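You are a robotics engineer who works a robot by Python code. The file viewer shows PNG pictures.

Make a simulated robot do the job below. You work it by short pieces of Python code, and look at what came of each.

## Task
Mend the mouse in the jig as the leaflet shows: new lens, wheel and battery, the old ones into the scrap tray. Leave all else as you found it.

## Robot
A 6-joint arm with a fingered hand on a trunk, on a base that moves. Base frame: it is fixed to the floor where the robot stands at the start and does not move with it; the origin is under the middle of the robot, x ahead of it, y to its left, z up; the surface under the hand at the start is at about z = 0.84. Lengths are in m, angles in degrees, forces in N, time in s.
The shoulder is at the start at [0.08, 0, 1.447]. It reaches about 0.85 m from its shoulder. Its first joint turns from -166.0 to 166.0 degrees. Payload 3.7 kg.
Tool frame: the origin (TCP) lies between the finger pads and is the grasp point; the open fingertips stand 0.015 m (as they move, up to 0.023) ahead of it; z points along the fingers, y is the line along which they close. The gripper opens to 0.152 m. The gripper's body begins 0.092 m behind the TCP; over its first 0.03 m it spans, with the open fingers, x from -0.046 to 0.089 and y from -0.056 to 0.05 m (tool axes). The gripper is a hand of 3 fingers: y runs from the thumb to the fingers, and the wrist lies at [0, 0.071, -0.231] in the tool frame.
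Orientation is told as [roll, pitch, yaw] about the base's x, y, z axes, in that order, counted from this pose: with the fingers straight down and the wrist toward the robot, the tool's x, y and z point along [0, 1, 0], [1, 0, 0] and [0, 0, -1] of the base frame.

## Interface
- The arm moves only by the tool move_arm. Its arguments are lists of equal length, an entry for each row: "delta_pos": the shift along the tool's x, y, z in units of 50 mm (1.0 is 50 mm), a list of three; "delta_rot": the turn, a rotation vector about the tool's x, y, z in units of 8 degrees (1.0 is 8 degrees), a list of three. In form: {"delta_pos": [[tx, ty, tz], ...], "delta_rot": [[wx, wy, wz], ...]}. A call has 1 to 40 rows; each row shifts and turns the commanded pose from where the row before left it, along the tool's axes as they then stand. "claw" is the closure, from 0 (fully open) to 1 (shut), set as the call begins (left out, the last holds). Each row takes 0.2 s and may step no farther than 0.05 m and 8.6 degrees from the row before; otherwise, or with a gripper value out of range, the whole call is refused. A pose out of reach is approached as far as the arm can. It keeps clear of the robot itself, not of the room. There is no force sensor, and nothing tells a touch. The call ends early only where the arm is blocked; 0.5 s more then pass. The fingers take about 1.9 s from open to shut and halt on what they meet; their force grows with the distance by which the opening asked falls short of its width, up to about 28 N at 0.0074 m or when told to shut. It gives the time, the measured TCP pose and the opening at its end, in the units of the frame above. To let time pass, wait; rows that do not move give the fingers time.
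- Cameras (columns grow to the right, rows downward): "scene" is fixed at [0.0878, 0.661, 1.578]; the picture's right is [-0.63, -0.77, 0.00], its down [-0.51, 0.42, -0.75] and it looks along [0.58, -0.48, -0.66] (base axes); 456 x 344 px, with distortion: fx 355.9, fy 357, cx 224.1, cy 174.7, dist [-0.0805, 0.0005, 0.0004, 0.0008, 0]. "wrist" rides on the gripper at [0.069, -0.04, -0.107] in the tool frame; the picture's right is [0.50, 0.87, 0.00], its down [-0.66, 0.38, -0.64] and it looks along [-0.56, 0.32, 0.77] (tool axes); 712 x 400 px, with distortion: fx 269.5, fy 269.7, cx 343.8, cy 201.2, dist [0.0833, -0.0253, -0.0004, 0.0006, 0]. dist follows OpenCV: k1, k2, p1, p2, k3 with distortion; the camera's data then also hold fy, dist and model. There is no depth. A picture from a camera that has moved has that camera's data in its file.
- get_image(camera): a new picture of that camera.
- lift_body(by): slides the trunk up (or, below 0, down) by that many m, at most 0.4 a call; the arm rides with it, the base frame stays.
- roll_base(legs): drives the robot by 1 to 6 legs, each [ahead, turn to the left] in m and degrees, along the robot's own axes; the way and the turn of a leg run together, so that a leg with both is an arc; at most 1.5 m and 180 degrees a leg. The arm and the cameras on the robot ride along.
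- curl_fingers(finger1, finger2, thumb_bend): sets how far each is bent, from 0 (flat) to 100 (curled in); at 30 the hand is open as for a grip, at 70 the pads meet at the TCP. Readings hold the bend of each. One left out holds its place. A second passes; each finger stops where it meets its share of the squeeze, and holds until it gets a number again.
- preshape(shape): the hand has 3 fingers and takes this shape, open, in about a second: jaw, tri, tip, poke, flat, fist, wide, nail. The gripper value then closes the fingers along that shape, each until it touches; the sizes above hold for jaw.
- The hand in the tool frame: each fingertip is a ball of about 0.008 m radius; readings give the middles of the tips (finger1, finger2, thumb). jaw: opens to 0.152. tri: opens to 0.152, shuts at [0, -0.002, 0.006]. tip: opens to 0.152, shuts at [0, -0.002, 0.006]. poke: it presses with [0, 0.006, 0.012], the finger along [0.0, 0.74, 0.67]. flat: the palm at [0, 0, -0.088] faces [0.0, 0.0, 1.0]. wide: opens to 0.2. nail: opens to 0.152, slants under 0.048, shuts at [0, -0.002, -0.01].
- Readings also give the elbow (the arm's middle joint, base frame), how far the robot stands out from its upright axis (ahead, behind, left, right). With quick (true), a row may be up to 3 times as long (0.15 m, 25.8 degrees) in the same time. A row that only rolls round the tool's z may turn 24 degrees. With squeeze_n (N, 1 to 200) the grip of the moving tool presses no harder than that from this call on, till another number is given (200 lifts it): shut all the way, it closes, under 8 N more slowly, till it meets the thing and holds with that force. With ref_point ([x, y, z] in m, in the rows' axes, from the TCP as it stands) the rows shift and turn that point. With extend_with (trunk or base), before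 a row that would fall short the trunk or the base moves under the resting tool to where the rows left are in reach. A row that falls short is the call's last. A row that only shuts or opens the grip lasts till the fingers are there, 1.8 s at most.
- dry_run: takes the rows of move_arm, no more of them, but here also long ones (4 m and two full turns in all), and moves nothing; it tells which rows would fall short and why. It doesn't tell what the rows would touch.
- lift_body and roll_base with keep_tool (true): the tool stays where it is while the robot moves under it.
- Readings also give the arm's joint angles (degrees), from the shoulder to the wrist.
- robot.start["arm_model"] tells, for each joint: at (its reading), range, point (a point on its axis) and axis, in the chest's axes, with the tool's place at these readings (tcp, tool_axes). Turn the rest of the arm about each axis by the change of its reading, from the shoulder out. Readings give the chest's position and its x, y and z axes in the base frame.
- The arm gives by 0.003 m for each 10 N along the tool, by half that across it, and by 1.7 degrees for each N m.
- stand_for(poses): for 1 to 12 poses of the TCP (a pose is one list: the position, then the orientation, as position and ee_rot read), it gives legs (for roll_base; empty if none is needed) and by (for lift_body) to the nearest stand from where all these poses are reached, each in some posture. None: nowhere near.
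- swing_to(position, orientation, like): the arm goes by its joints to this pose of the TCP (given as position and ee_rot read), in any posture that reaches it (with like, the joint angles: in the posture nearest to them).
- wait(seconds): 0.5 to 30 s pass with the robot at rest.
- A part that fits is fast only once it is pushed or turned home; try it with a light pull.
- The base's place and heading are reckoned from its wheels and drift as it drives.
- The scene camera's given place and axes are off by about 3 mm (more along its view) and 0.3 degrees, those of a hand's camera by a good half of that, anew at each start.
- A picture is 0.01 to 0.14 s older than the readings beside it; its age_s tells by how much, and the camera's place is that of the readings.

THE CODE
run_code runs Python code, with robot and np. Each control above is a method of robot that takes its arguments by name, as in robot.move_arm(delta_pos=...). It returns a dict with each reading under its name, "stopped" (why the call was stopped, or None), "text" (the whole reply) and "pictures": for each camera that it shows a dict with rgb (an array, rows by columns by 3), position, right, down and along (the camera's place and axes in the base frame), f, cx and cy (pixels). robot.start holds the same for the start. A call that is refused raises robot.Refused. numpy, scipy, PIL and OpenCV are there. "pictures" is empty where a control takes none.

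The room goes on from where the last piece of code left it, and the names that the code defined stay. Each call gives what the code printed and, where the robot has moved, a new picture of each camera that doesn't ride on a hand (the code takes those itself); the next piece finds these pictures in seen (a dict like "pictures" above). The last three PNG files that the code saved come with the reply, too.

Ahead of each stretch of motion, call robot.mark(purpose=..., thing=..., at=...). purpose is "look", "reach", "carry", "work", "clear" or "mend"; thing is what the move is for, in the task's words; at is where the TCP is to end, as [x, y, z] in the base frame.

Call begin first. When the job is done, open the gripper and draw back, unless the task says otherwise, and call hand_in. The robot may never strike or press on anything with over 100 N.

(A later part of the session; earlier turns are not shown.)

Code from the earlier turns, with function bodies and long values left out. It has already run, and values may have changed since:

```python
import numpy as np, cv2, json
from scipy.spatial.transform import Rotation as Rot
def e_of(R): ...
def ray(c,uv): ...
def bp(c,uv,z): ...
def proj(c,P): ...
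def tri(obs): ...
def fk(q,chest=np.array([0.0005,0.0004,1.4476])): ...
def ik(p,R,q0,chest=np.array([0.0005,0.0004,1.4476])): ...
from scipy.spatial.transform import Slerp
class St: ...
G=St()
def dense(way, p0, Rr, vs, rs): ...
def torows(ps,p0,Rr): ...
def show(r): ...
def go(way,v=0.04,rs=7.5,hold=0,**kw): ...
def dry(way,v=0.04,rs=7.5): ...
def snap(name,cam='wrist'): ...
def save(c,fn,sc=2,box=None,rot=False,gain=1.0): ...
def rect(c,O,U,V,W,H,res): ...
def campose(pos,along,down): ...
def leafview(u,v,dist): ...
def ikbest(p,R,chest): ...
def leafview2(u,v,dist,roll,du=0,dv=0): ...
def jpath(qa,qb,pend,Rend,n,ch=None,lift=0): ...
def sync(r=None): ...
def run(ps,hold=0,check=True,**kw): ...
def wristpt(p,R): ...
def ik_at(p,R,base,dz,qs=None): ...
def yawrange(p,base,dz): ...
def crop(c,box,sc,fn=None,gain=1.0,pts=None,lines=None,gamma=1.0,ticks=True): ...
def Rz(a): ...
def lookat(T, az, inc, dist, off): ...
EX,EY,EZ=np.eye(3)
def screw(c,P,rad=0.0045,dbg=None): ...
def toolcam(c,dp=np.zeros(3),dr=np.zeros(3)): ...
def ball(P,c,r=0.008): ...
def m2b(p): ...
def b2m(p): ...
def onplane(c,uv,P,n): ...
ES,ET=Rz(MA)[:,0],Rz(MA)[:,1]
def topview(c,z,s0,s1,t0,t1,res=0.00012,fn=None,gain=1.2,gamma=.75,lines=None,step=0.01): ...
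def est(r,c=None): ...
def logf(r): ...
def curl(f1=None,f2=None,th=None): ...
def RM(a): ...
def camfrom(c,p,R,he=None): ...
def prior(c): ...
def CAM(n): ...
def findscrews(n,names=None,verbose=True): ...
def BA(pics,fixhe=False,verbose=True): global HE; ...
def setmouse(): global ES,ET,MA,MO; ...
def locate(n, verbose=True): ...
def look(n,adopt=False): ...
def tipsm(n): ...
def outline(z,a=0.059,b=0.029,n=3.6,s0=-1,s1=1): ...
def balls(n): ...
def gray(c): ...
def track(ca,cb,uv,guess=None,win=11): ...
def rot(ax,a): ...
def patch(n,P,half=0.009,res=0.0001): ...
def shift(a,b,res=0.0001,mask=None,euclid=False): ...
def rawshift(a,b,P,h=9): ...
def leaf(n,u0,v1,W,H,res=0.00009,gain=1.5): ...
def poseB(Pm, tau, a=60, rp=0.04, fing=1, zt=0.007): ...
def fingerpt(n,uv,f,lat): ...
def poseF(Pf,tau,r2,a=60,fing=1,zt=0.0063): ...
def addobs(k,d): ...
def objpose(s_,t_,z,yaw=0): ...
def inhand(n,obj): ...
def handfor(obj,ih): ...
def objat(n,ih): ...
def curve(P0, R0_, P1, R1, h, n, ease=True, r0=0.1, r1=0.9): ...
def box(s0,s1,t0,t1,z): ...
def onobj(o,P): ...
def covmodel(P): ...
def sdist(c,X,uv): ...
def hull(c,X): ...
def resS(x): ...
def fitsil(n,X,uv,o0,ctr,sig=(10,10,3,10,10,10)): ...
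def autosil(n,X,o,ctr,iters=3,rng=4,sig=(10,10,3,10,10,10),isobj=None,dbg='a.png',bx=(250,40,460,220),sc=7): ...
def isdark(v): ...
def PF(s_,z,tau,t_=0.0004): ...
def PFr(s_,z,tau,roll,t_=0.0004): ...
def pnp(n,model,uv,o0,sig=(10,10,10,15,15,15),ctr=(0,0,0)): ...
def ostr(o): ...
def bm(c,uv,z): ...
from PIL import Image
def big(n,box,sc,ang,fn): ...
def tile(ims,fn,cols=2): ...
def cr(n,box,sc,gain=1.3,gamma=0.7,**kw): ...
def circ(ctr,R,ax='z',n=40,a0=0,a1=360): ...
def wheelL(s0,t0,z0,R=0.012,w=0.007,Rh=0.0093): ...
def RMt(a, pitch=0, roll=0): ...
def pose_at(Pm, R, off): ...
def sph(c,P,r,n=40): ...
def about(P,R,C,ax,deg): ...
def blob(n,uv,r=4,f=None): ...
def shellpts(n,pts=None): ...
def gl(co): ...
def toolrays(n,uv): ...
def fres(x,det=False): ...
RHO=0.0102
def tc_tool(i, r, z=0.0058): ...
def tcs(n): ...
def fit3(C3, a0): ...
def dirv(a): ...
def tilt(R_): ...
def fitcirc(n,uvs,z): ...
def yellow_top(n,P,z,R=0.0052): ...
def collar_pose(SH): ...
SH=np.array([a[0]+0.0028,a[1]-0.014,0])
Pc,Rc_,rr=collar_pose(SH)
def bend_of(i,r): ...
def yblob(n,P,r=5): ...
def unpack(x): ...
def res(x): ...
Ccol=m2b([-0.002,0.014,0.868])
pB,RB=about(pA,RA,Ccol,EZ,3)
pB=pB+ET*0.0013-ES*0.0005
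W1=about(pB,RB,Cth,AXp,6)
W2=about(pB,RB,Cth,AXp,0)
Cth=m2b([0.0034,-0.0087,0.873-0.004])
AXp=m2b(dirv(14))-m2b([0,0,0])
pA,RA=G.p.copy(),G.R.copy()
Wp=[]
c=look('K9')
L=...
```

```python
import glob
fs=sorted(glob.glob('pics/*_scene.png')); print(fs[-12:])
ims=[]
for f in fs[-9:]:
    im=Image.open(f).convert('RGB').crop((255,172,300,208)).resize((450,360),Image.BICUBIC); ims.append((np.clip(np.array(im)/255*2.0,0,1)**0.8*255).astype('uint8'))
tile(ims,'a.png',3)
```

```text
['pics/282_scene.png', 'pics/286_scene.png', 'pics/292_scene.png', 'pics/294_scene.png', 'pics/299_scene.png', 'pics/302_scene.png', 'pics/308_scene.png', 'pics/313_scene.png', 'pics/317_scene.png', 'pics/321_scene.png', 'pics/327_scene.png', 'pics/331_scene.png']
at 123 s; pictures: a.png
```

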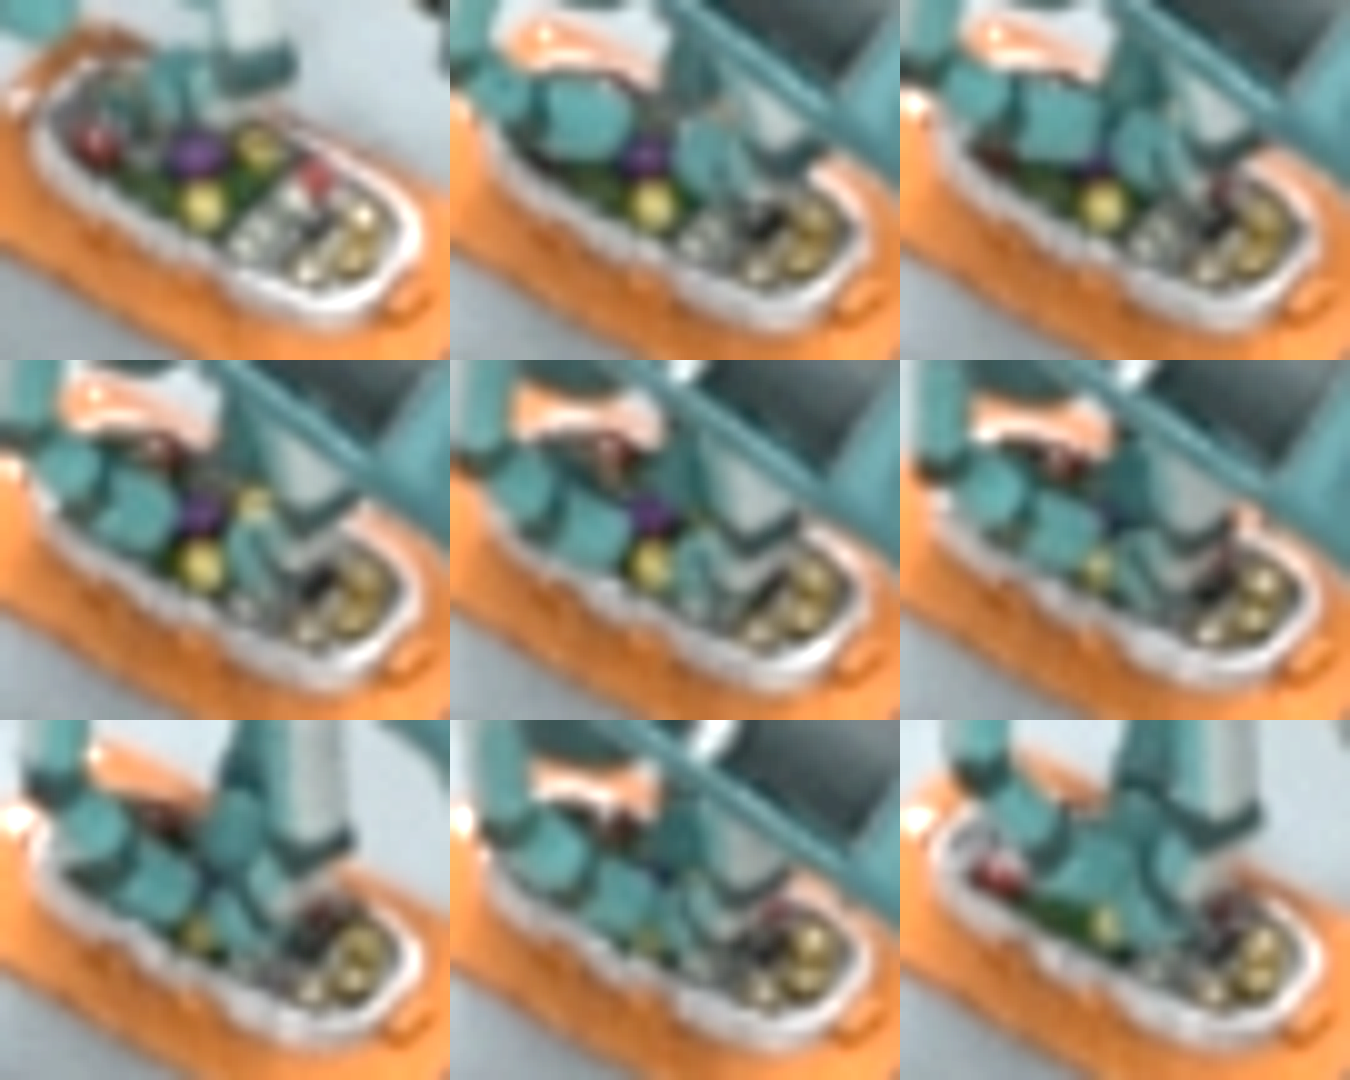

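```python
robot.mark(purpose='mend',thing='left collar',at=[float(x) for x in Pc])
r=curl(f1=65.6,f2=65.8)
c=look('K10')
a=yellow_top('K10',(-0.0025,0.0145),0.8643); print(a, tcs('K10'))
COL=np.array([a[0],a[1],0]) if abs(a[0]+0.0025)<0.002 and abs(a[1]-0.0145)<0.002 else np.array([-0.0025,0.0147,0])
def pinchL(COL):
    return fit3([COL+0.0133*dirv(193)+[0,0,0.8688],COL+0.0139*dirv(13)+[0,0,0.8665],np.array([0.0028,-0.0092,0.8745])],103)
Pc,Rc_,rr=pinchL(COL); print(b2m(Pc),e_of(Rc_),rr,[bend_of(i,rr[i]) for i in range(3)])
Rm=Slerp([0,1],Rot.from_matrix([G.R,Rc_]))([0.3,0.7]).as_matrix()
r=run([(Pc+[0,0,0.005],Rm[0]),(Pc+[0,0,0.0045],Rm[1]),(Pc+[0,0,0.0025],Rc_),(Pc+[0,0,-0.0015],Rc_)],hold=1,squeeze_n=6)
c=look('K11'); print(tcs('K11'))
a=yellow_top('K11',COL,0.8643); print(a)
tile([cr(n,(290,120,420,240),5,gain=1.8,gamma=0.6,lines=[circ(COL+[0,0,0.8643],0.005)]) for n in ('K10','K11')],'a.png')
```

```text
t 123.9 pos [0.5698, 0.073, 0.8804] rot [6.6, -4.0, 114.2] w 0.0086 q [56.8, 12.9, 0.0, 82.8, -33.9, -81.8, -122.4] chest 1.448 stopped None
  err mm [ 3.1 -3.1  4.5] deg [-0.8  -0.29 -0.08] tips [[0.0125, 0.0079, 0.0081], [-0.0133, 0.0088, 0.0068], [-0.001, -0.0118, 0.0086]] bend [65.0, 65.0, 70.0]
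[(65.0, np.float64(0.0148), 0.0081), (65.0, np.float64(0.0159), 0.0068), (70.0, np.float64(0.0118), 0.0086)]
K10 {'jFL': array([ 0.6, -0.3]), 'jRL': array([-0.1,  0.3])}
 located K10 corr [ 0.1 -0.4  0.4  0.  -0.1 -0.2] cost 1.1 mouse frame [0.0013 0.0057 0.8803] rot [  6.57  -3.98 103.76] off G [ 2.3 -2.8  4.4]
[-0.0054  0.0106  0.0078] [[-0.0156  0.0112  0.8738]
 [ 0.0124  0.0192  0.8719]
 [ 0.0044 -0.0071  0.8708]]
[-0.0008  0.0088  0.8758] [  4.6652  13.8511 113.2711] [0.0132 0.0144 0.0155] [np.float64(67.58933952817623), np.float64(66.96851159970946), np.float64(66.42017352096926)]
t 125.4 pos [0.5653, 0.0761, 0.8753] rot [4.9, 13.9, 113.2] w 0.0126 q [46.8, 6.6, 0.0, 84.3, -53.0, -78.4, -105.5] chest 1.4471 stopped None
  err mm [-1.1  0.2  1. ] deg [-0.13  0.19 -0.13] tips [[0.0153, 0.0083, 0.0063], [-0.0148, 0.0089, 0.0063], [0.0001, -0.0162, 0.006]] bend [66.0, 65.0, 66.0]
K11 {'jFL': array([0., 0.]), 'jRL': array([-1.3,  0.5])}
 located K11 corr [-0.4 -0.1  0.4  0.1  0.2 -0.6] cost 1.4 mouse frame [-0.0016  0.0092  0.8748] rot [  4.83  13.84 102.8 ] off G [-0.8  0.2  0.5]
[[-0.0204  0.0128  0.8673]
 [ 0.0121  0.0201  0.8644]
 [ 0.002  -0.0096  0.8735]]
[-0.0063  0.0141  0.0053]
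at 126 s; pictures: scene, a.png
```

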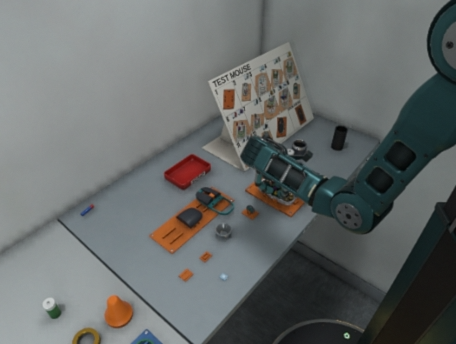

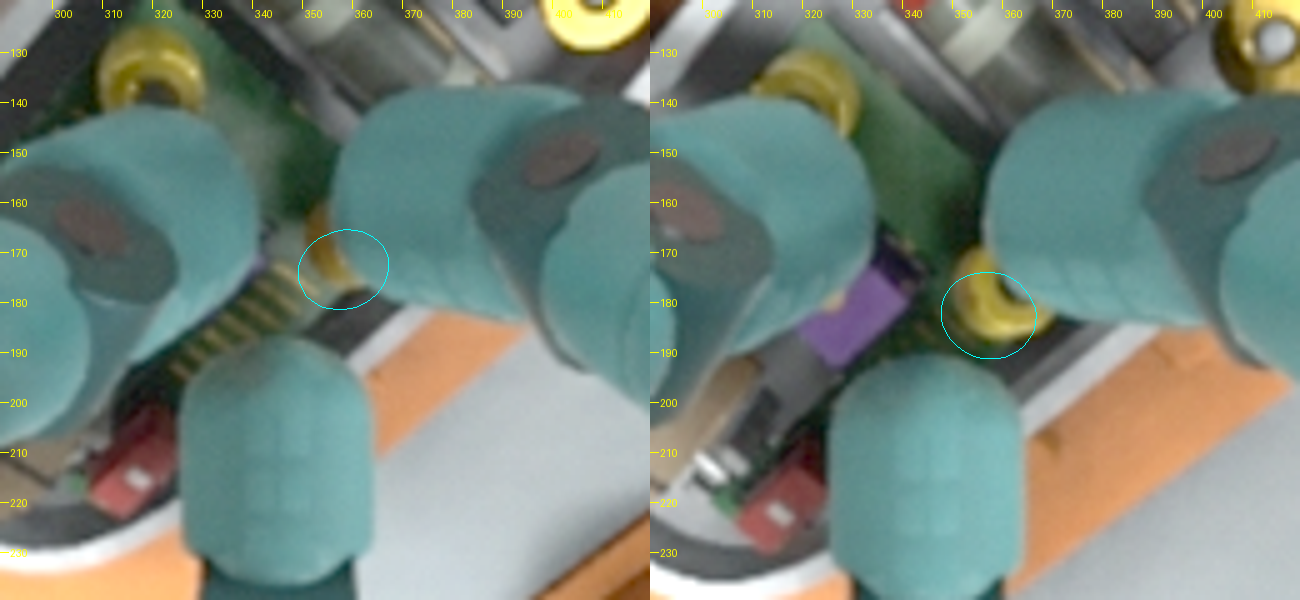

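```python
c=CAM('K11')
def shellL(SH=np.zeros(3)):
    L=[circ(np.array([-0.0029,sg*0.0139,0.8643])+SH,0.005) for sg in (1,-1)]+[circ(np.array(p)+SH,0.0056) for p in ([-0.0396,0.0139,0.860],[-0.0396,-0.0139,0.860],[-0.0465,0,0.860])]
    L+=[circ(np.array([0.0357,sg*0.015,0.8634])+SH,0.0015) for sg in (1,-1)]+[circ(np.array([0.0092,0,0.8645])+SH,0.002)]
    return L
print(np.shape(outline(0.86)), outline(0.86)[:2])
ol=outline(0.860,0.0595,0.0293); ol=ol if abs(ol[:,0]).max()>0.3 else m2b(ol)
crop(c,(250,30,480,260),5,'a.png',gain=1.5,gamma=0.7,lines=shellL()+[ol]+[sph(c,t,RHO) for t in m2b(tcs('K11'))])
crop(CAM('K10'),(250,30,480,260),5,'b.png',gain=1.5,gamma=0.7,lines=shellL()+[ol])
crop(CAM('K4'),(250,30,480,260),5,'c.png',gain=1.5,gamma=0.7,lines=shellL()+[ol])
```

```text
(120, 3) [[0.059  0.     0.86  ]
 [0.059  0.0057 0.86  ]]
at 126 s; pictures: a.png, b.png, c.png
```

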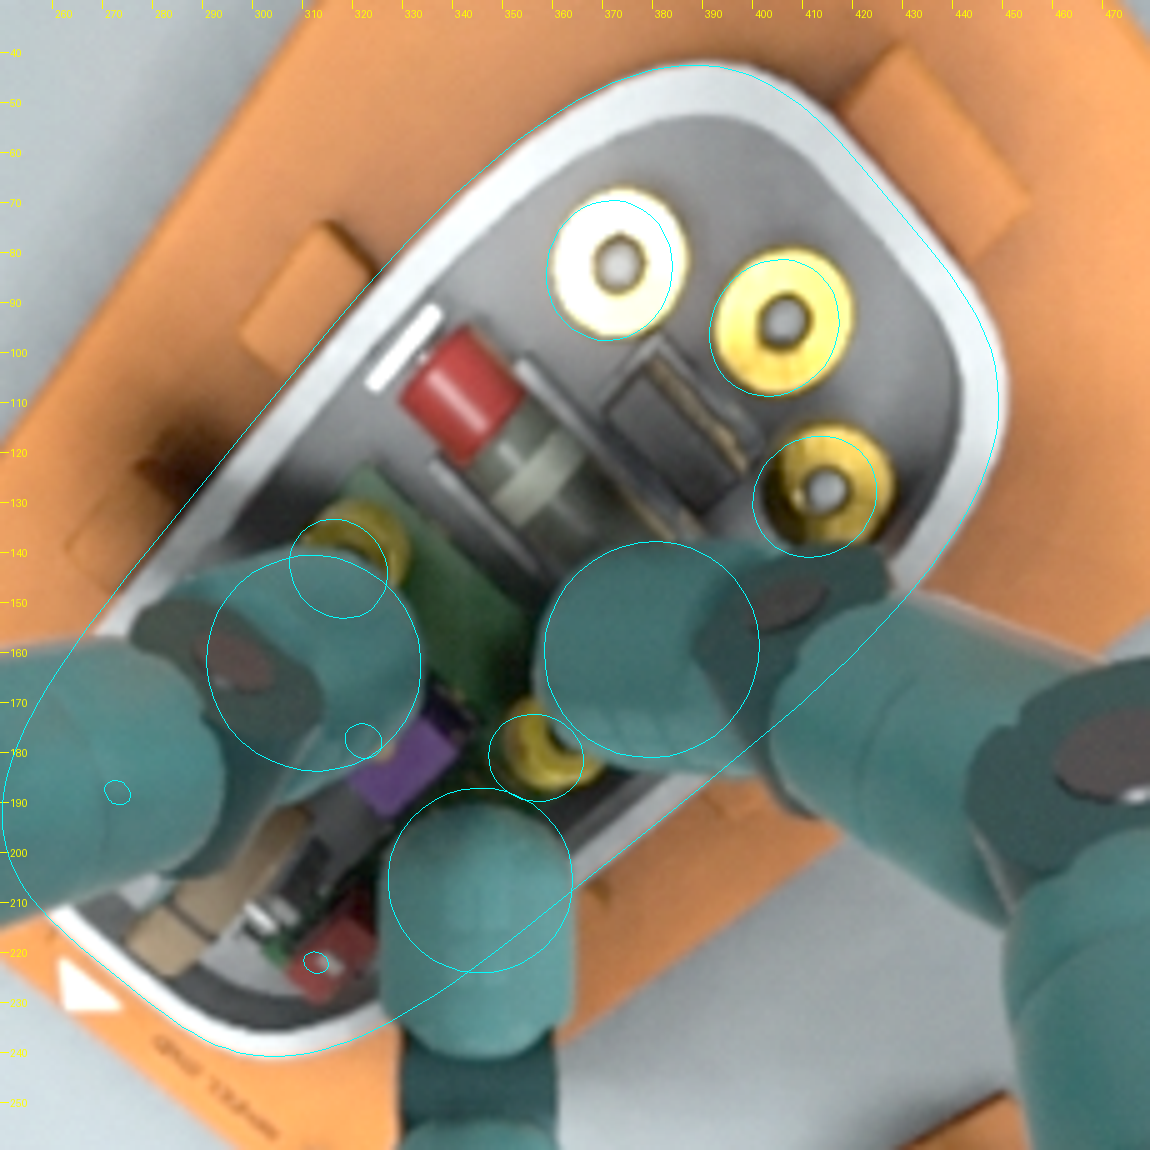

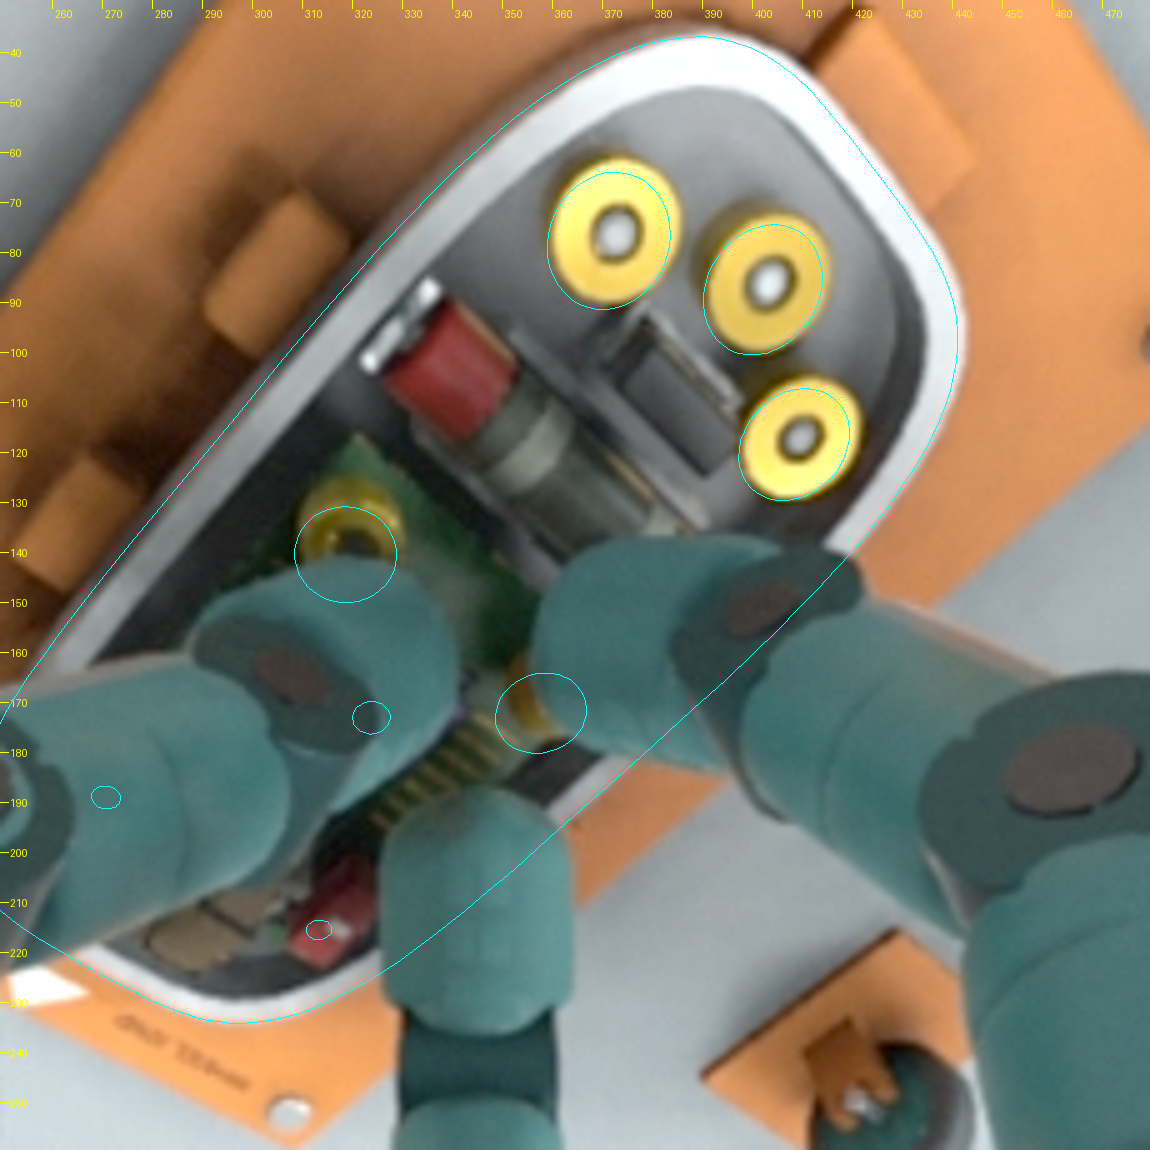

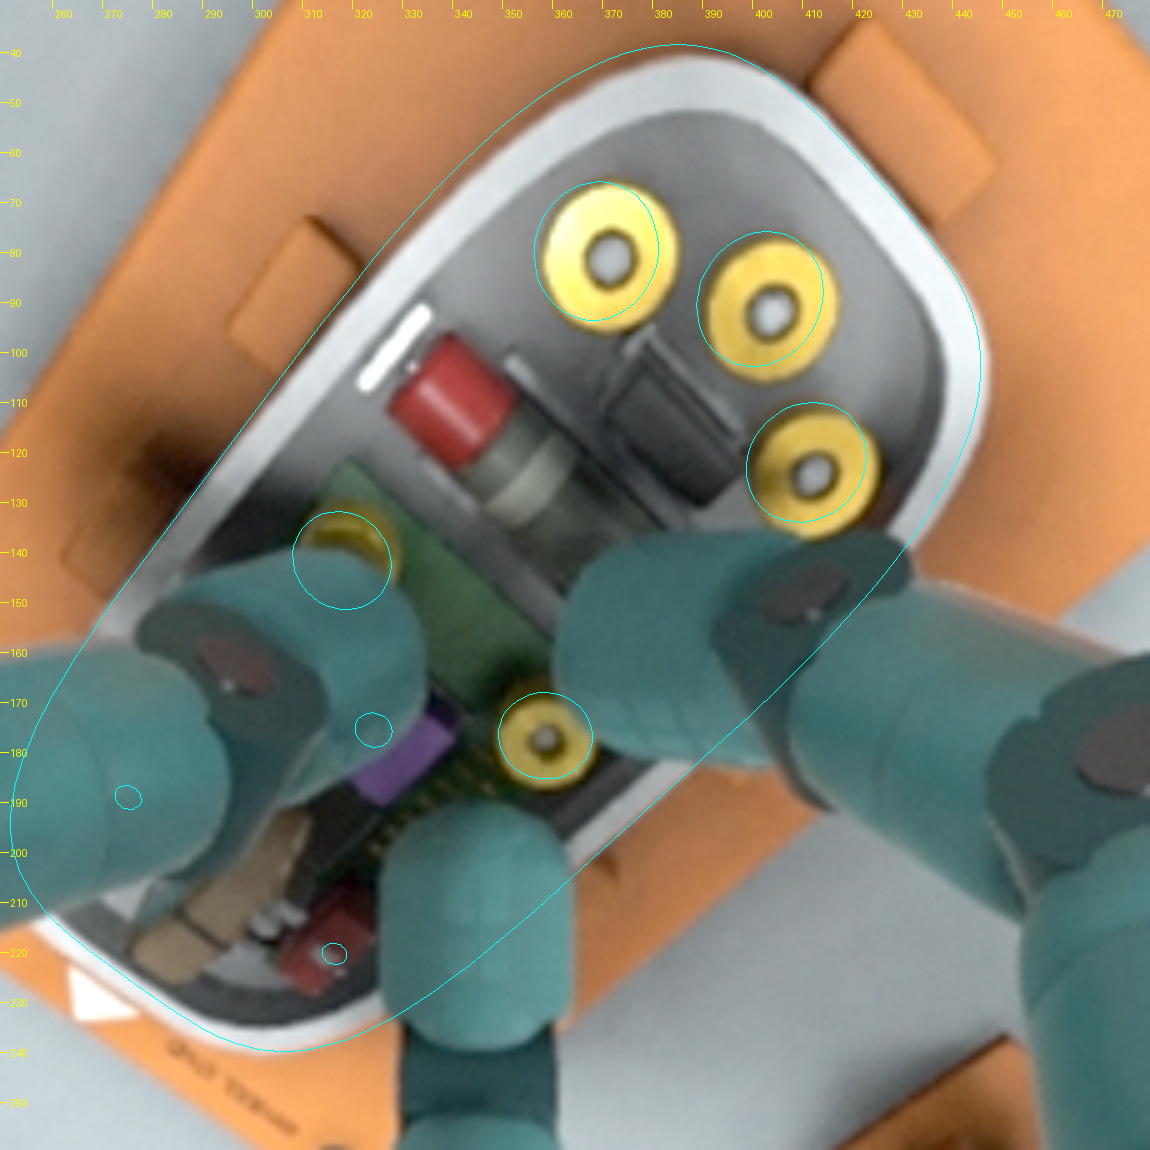

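```python
r=run([(G.p,G.R)],squeeze_n=24)
robot.mark(purpose='reach',thing='left collar',at=[float(x) for x in G.p])
r=curl(f1=67.5,f2=67.8)
c=look('K12'); print(tcs('K12'))
robot.mark(purpose='carry',thing='left collar',at=[float(x) for x in m2b([-0.045,0.085,0.86])])
r=run([(G.p+[0,0,0.0085],G.R)])
c=look('K13'); print(tcs('K13'))
tile([cr(n,(290,120,420,240),5,gain=1.8,gamma=0.6,lines=shellL(np.array([-0.001,0.0003,0]))) for n in ('K12','K13')],'a.png')
```

```text
t 126.2 pos [0.5665, 0.0766, 0.8762] rot [4.7, 13.9, 113.2] w 0.0131 q [46.8, 6.6, 0.0, 84.4, -53.0, -78.4, -105.5] chest 1.4471 stopped None
  err mm [0.1 0.7 1.9] deg [-0.06  0.01 -0.08] tips [[0.0151, 0.0085, 0.0058], [-0.0148, 0.0089, 0.0063], [0.0001, -0.0162, 0.006]] bend [65.0, 65.0, 66.0]
t 127.6 pos [0.5682, 0.0764, 0.875] rot [4.8, 13.9, 113.1] w 0.0113 q [46.8, 6.6, 0.0, 84.2, -53.0, -78.4, -105.4] chest 1.4471 stopped None
  err mm [1.8 0.5 0.7] deg [-0.1  0.1 -0.2] tips [[0.0125, 0.0065, 0.0053], [-0.0156, 0.0094, 0.005], [0.0001, -0.0162, 0.006]] bend [67.0, 65.0, 66.0]
[(67.0, np.float64(0.0141), 0.0053), (65.0, np.float64(0.0182), 0.005), (66.0, np.float64(0.0162), 0.006)]
K12 {'jFL': array([-1.4,  0.9]), 'jRL': array([-4.8,  2.9])}
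 located K12 corr [-1.9 -0.3  0.4  0.   0.3 -0.3] cost 7.3 mouse frame [-0.0016  0.0092  0.8747] rot [  4.76  13.84 102.77] off G [-0.8  0.2  0.4]
[[-0.0173  0.012   0.8683]
 [ 0.0129  0.0211  0.8654]
 [ 0.002  -0.0096  0.8734]]
t 128.6 pos [0.5656, 0.0765, 0.8825] rot [4.8, 13.9, 113.1] w 0.0113 q [46.9, 6.4, 0.0, 86.2, -52.7, -79.4, -106.9] chest 1.4471 stopped None
  err mm [-0.8  0.6 -0.3] deg [-0.1  0.1 -0.2] tips [[0.0132, 0.007, 0.0057], [-0.0119, 0.0066, 0.0058], [0.0001, -0.0162, 0.006]] bend [67.0, 67.0, 66.0]
K13 {'jFL': array([0.1, 0. ]), 'jRL': array([-1.5,  1.3])}
 located K13 corr [-0.6 -0.4  0.6  0.1 -0.  -0. ] cost 2.9 mouse frame [-0.0024  0.0089  0.8822] rot [  4.81  13.85 102.72] off G [-1.5 -0.2 -0.6]
[[-0.0188  0.0119  0.8754]
 [ 0.0091  0.0172  0.8731]
 [ 0.0013 -0.0099  0.8809]]
at 129 s; pictures: scene, a.png
```

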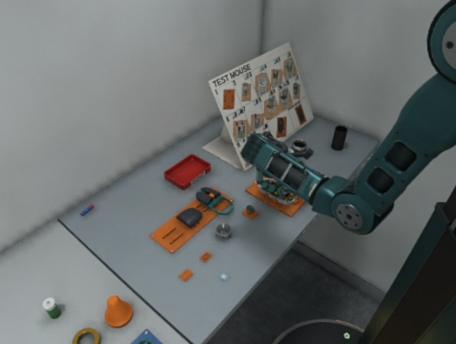

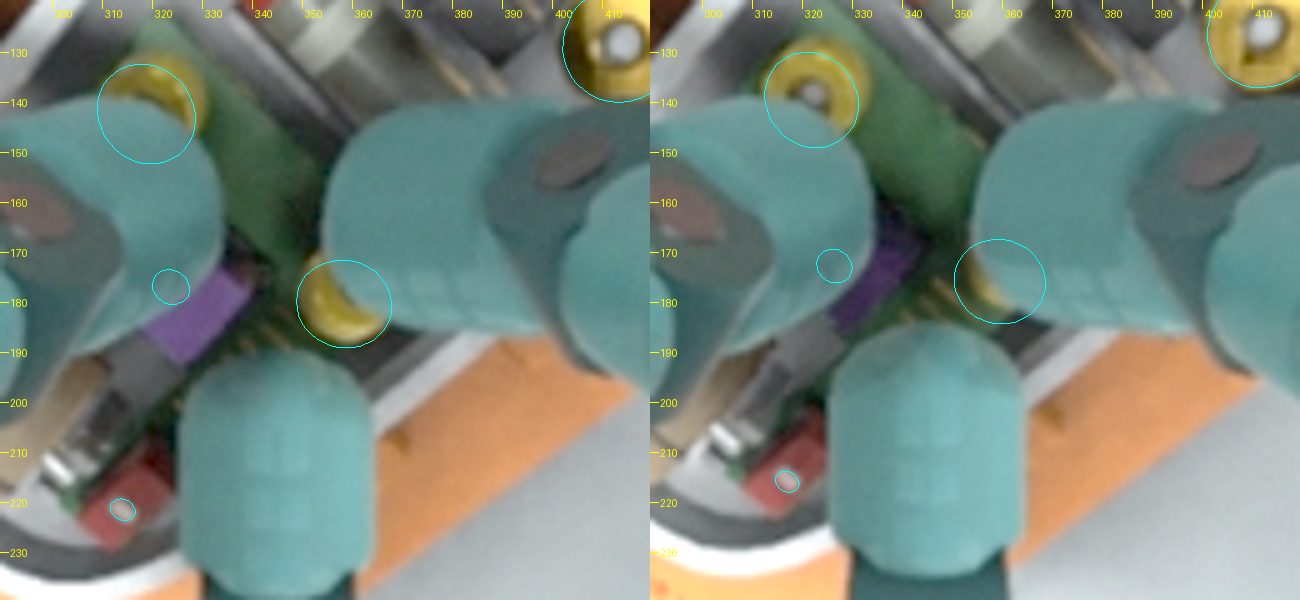

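```python
robot.mark(purpose='mend',thing='left collar',at=[float(x) for x in G.p+[0,0,-0.01]])
r=curl(f1=68.5,f2=68.0)
c=look('K14'); print(tcs('K14'))
p=G.p.copy()+ES*0.0003-ET*0.0003
r=run([(p+[0,0,-0.006],G.R),(p+[0,0,-0.0105],G.R)],hold=2)
c=look('K15'); print(tcs('K15'))
tile([cr(n,(290,120,420,240),5,gain=1.8,gamma=0.6,lines=shellL(np.array([-0.001,0.0003,0]))+[sph(CAM(n),t,RHO) for t in m2b(tcs(n))]) for n in ('K14','K15')],'a.png')
```

```text
t 129.5 pos [0.5659, 0.0766, 0.8825] rot [4.8, 13.9, 113.1] w 0.0095 q [46.9, 6.4, 0.0, 86.2, -52.7, -79.4, -106.9] chest 1.4471 stopped None
  err mm [-0.5  0.7 -0.3] deg [-0.1  0.1 -0.2] tips [[0.0116, 0.0065, 0.0057], [-0.0096, 0.0058, 0.0065], [0.0001, -0.0162, 0.006]] bend [68.0, 68.0, 66.0]
[(68.0, np.float64(0.0133), 0.0057), (68.0, np.float64(0.0112), 0.0065), (66.0, np.float64(0.0162), 0.006)]
K14 {'jFL': array([ 0.4, -0.2]), 'jRL': array([-1.1,  1.2])}
 located K14 corr [-0.4 -0.5  0.7  0.1 -0.2  0.1] cost 3.1 mouse frame [-0.0019  0.0089  0.8823] rot [  4.79  13.86 102.73] off G [-1.1 -0.2 -0.5]
[[-0.0167  0.0117  0.8754]
 [ 0.0074  0.0157  0.8728]
 [ 0.0017 -0.0099  0.881 ]]
t 130.8 pos [0.5641, 0.0768, 0.8754] rot [4.8, 14.1, 113.2] w 0.0089 q [46.8, 6.6, 0.0, 84.0, -53.1, -78.2, -105.3] chest 1.4478 stopped None
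  err mm [-2.6  1.1  3.1] deg [-0.28  0.02 -0.1 ] tips [[0.0099, 0.0062, 0.0071], [-0.012, 0.0061, 0.0069], [0.0001, -0.0162, 0.006]] bend [68.0, 68.0, 66.0]
K15 {'jFL': array([2. , 0.3]), 'jRL': array([3.3, 0.3])}
 located K15 corr [ 1.  -0.9  0.  -0.1 -0.4 -0.2] cost 4.7 mouse frame [-0.002   0.0088  0.8747] rot [  4.77  14.06 102.8 ] off G [-1.5  0.   2.4]
[[-0.0151  0.0113  0.8664]
 [ 0.0096  0.0163  0.8646]
 [ 0.0017 -0.01    0.8734]]
at 131 s; pictures: scene, a.png
```

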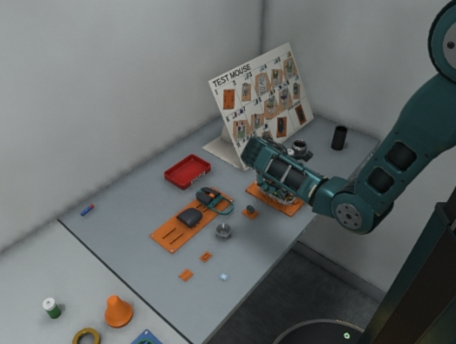

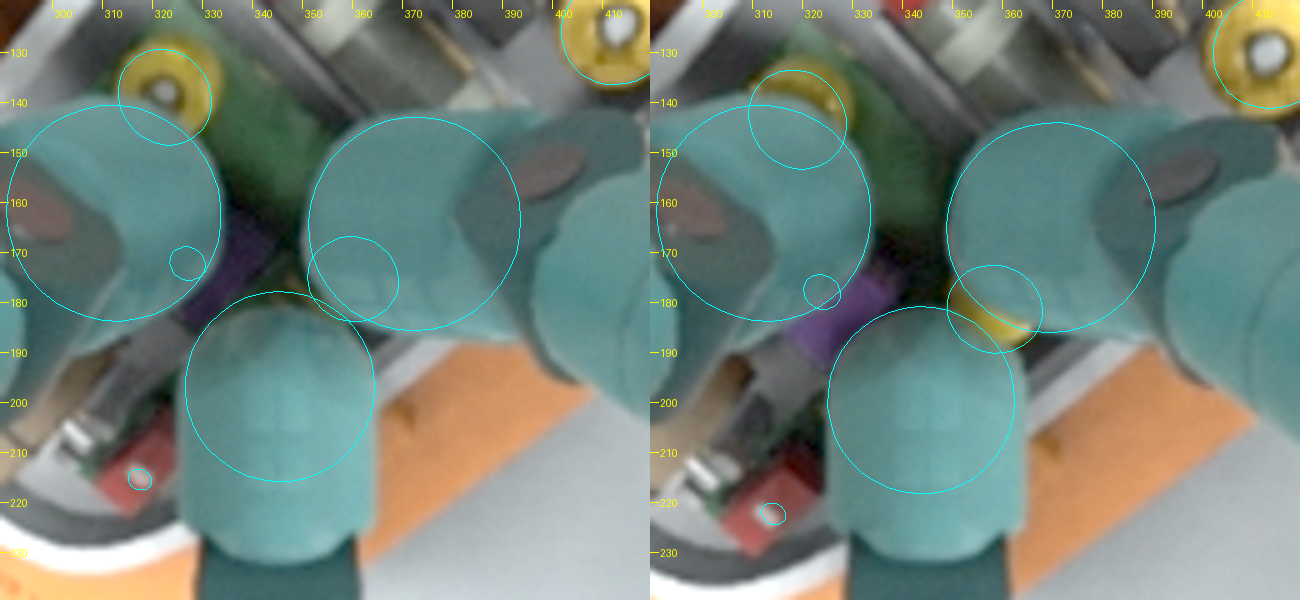

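```python
robot.mark(purpose='carry',thing='left collar',at=[float(x) for x in m2b([-0.045,0.085,0.86])])
r=run([(G.p+[0,0,0.0095],G.R)])
c=look('K16'); print(tcs('K16')); print(shellpts('K16'))
tile([cr(n,(290,120,420,240),5,gain=1.8,gamma=0.6,lines=shellL(np.array([-0.001,0.0003,0]))) for n in ('K15','K16')],'a.png')
sc=snap('Ks','scene')
im=Image.fromarray(sc['rgb']).crop((255,172,300,208)).resize((900,720),Image.BICUBIC); Image.fromarray((np.clip(np.array(im)/255*2.0,0,1)**0.8*255).astype('uint8')).save('b.png')
```

```text
t 131.5 pos [0.5661, 0.0758, 0.8834] rot [5.0, 13.8, 113.2] w 0.0106 q [46.9, 6.4, 0.0, 86.0, -52.7, -79.3, -106.8] chest 1.4474 stopped None
  err mm [-0.6  0.1  1.6] deg [-0.08  0.32 -0.15] tips [[0.0128, 0.0072, 0.0071], [-0.012, 0.0061, 0.0069], [0.0001, -0.0162, 0.006]] bend [67.0, 68.0, 66.0]
K16 {'jFL': array([0.1, 0.4]), 'jRL': array([-0.2,  0.9])}
 located K16 corr [-0.2 -0.3 -0.  -0.1  0.1  0. ] cost 0.4 mouse frame [-0.002   0.0088  0.8817] rot [  4.89  13.84 102.78] off G [-1.5  0.  -0.1]
[[-0.0182  0.0117  0.8735]
 [ 0.0096  0.0163  0.8716]
 [ 0.0016 -0.01    0.8804]]
[array([ 38.3, -18. ]), array([35.8, 15.3]), array([ -1.7, -14.7]), array([-3.8, 15.5]), array([-39.8,  14.5])]
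at 132 s; pictures: scene, a.png, b.png
```

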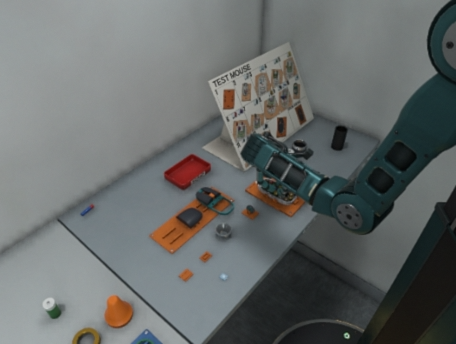

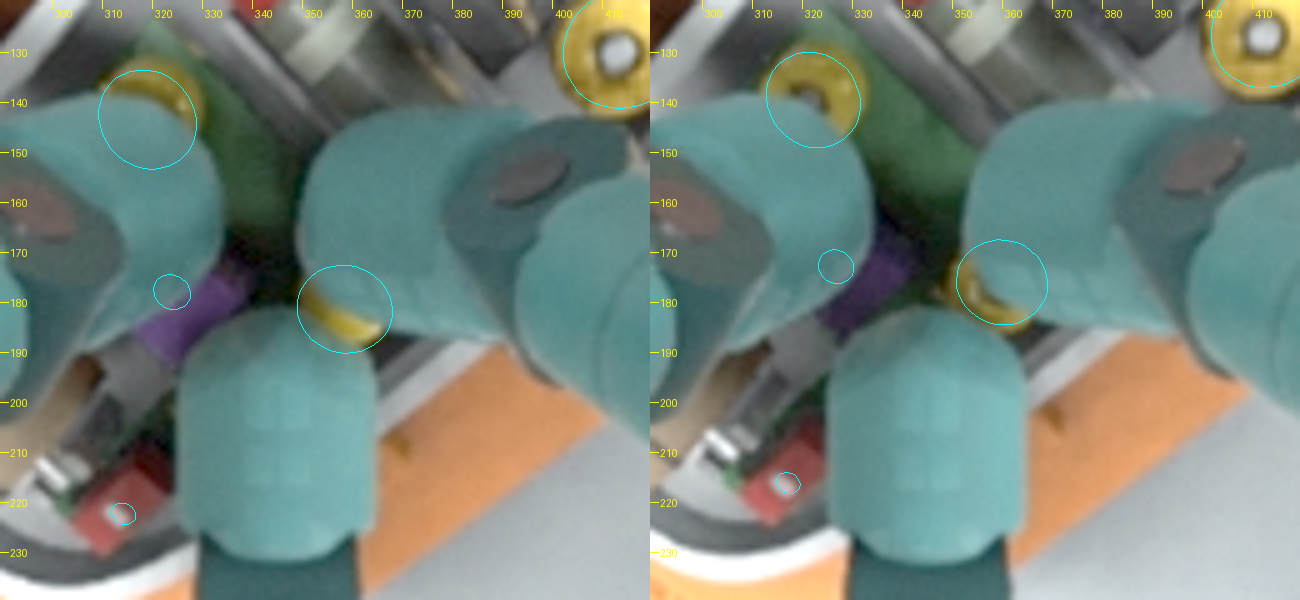

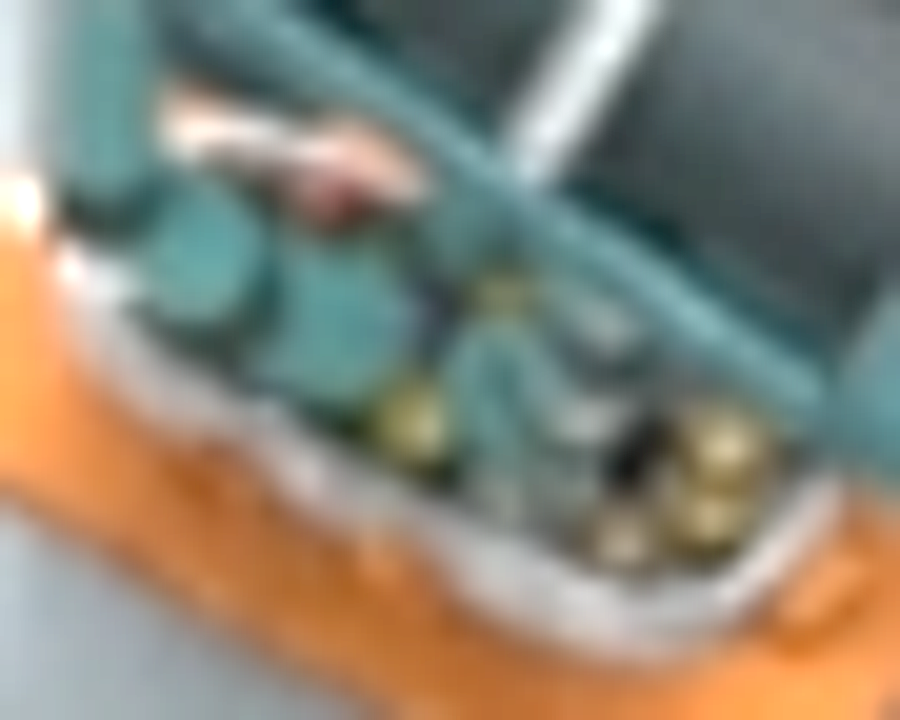

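```python
p=G.p.copy()
def mv(ds,dt,dz): return ES*ds+ET*dt+np.array([0,0,dz])
Wp=[(p+mv(0,0,0.009),G.R),(p+mv(-0.012,0.022,0.010),G.R),(p+mv(-0.036,0.052,0.003),G.R),(p+mv(-0.053,0.069,-0.008),G.R),(p+mv(-0.056,0.071,-0.0165),G.R),(p+mv(-0.056,0.071,-0.0195),G.R)]
r=run(Wp)
c=look('K17'); print(tcs('K17'))
save(c,'a.png'); crop(c,(290,120,420,240),8,'b.png',gain=1.5,gamma=0.7)
```

```text
t 133.1 pos [0.4988, 0.1366, 0.863] rot [5.0, 13.9, 113.2] w 0.0092 q [33.5, -2.9, 0.0, 92.8, -54.1, -88.5, -96.8] chest 1.4475 stopped None
  err mm [-0.1  1.2  0.7] deg [-0.17  0.28 -0.15] tips [[0.0109, 0.006, 0.0061], [-0.0097, 0.006, 0.0058], [0.0001, -0.0162, 0.006]] bend [68.0, 68.0, 66.0]
K17 {'jRL': array([2.5, 1.8]), 'r1': array([ 2.2, -0.6])}
 located K17 corr [ 0.2 -1.2  1.   0.3 -1.2 -0.5] cost 6.9 mouse frame [-0.0569  0.0799  0.863 ] rot [  4.87  13.87 102.75] off G [-0.4  0.3  0.7]
[[-0.0708  0.0823  0.8558]
 [-0.0474  0.0872  0.8542]
 [-0.0532  0.0611  0.8617]]
at 133 s; pictures: scene, a.png, b.png
```

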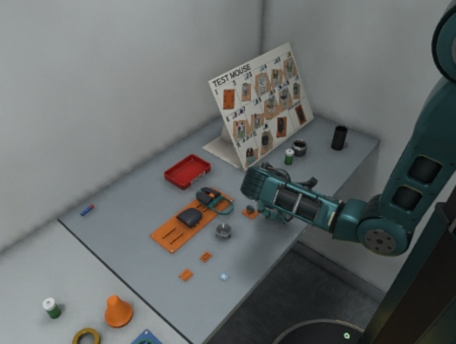

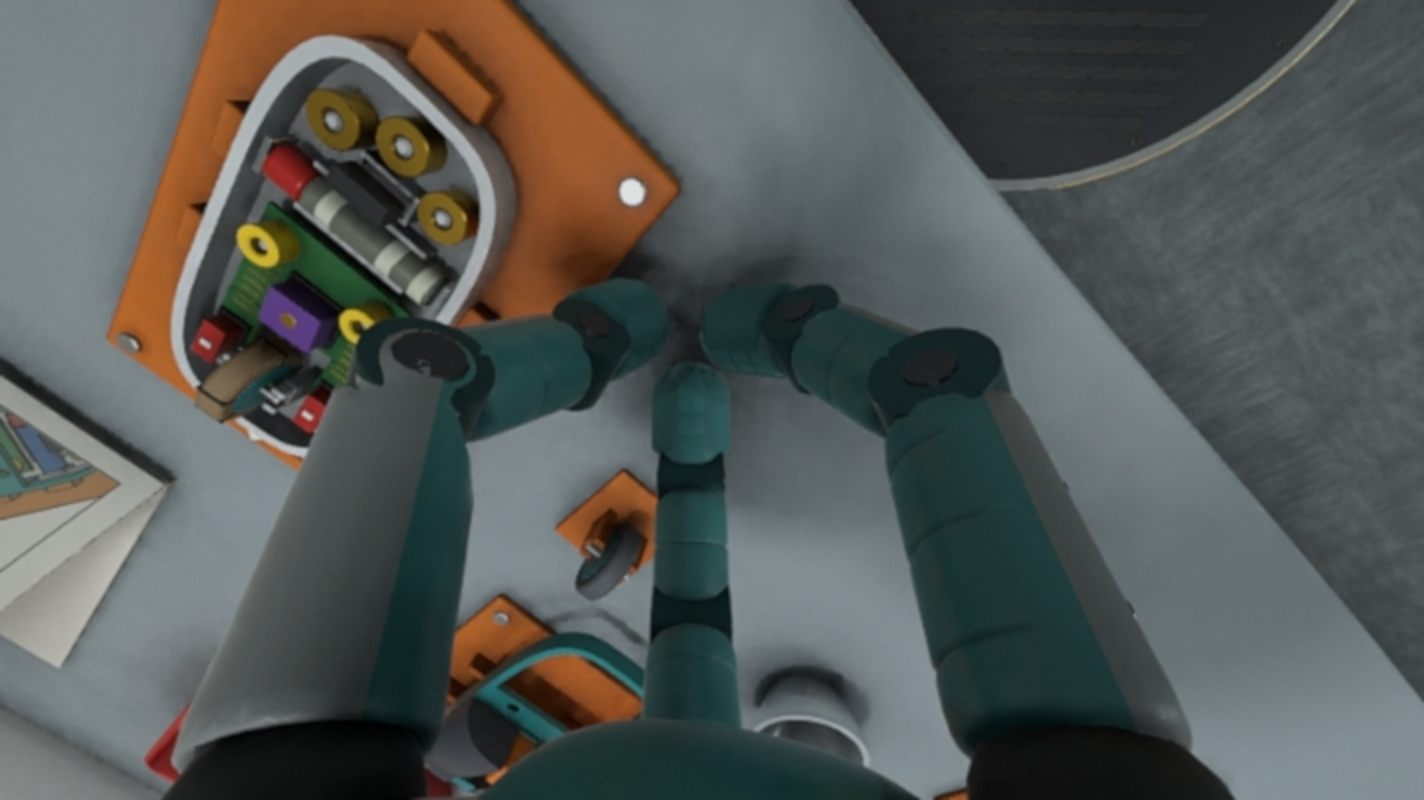

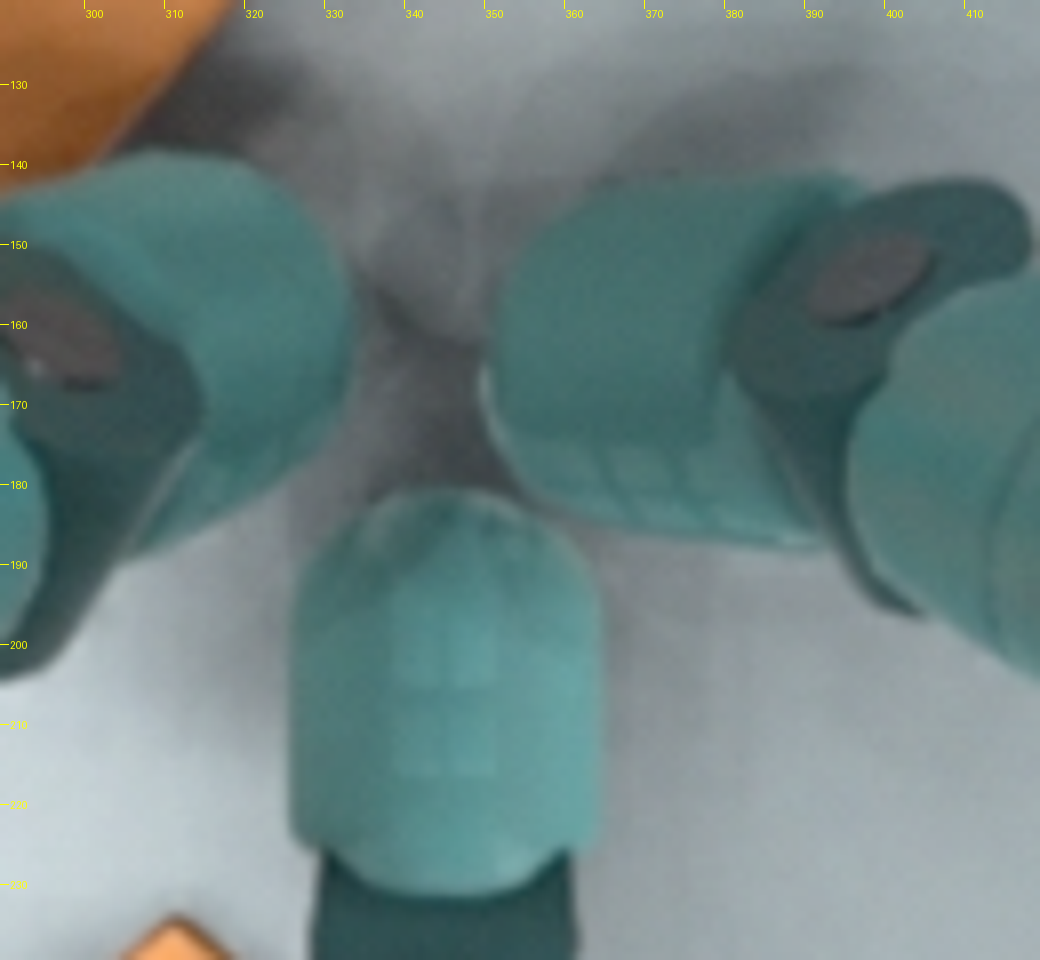

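```python
c=CAM('K17')
S0=np.array([-0.001,0.0003,0])
crop(c,(80,10,270,230),5,'a.png',gain=1.6,gamma=0.65,lines=shellL(S0)+[ol])
crop(c,(100,90,210,200),10,'b.png',gain=1.8,gamma=0.65)
print(b2m(c['position']))
```

```text
[-0.1115  0.0551  0.9802]
at 133 s; pictures: a.png, b.png
```

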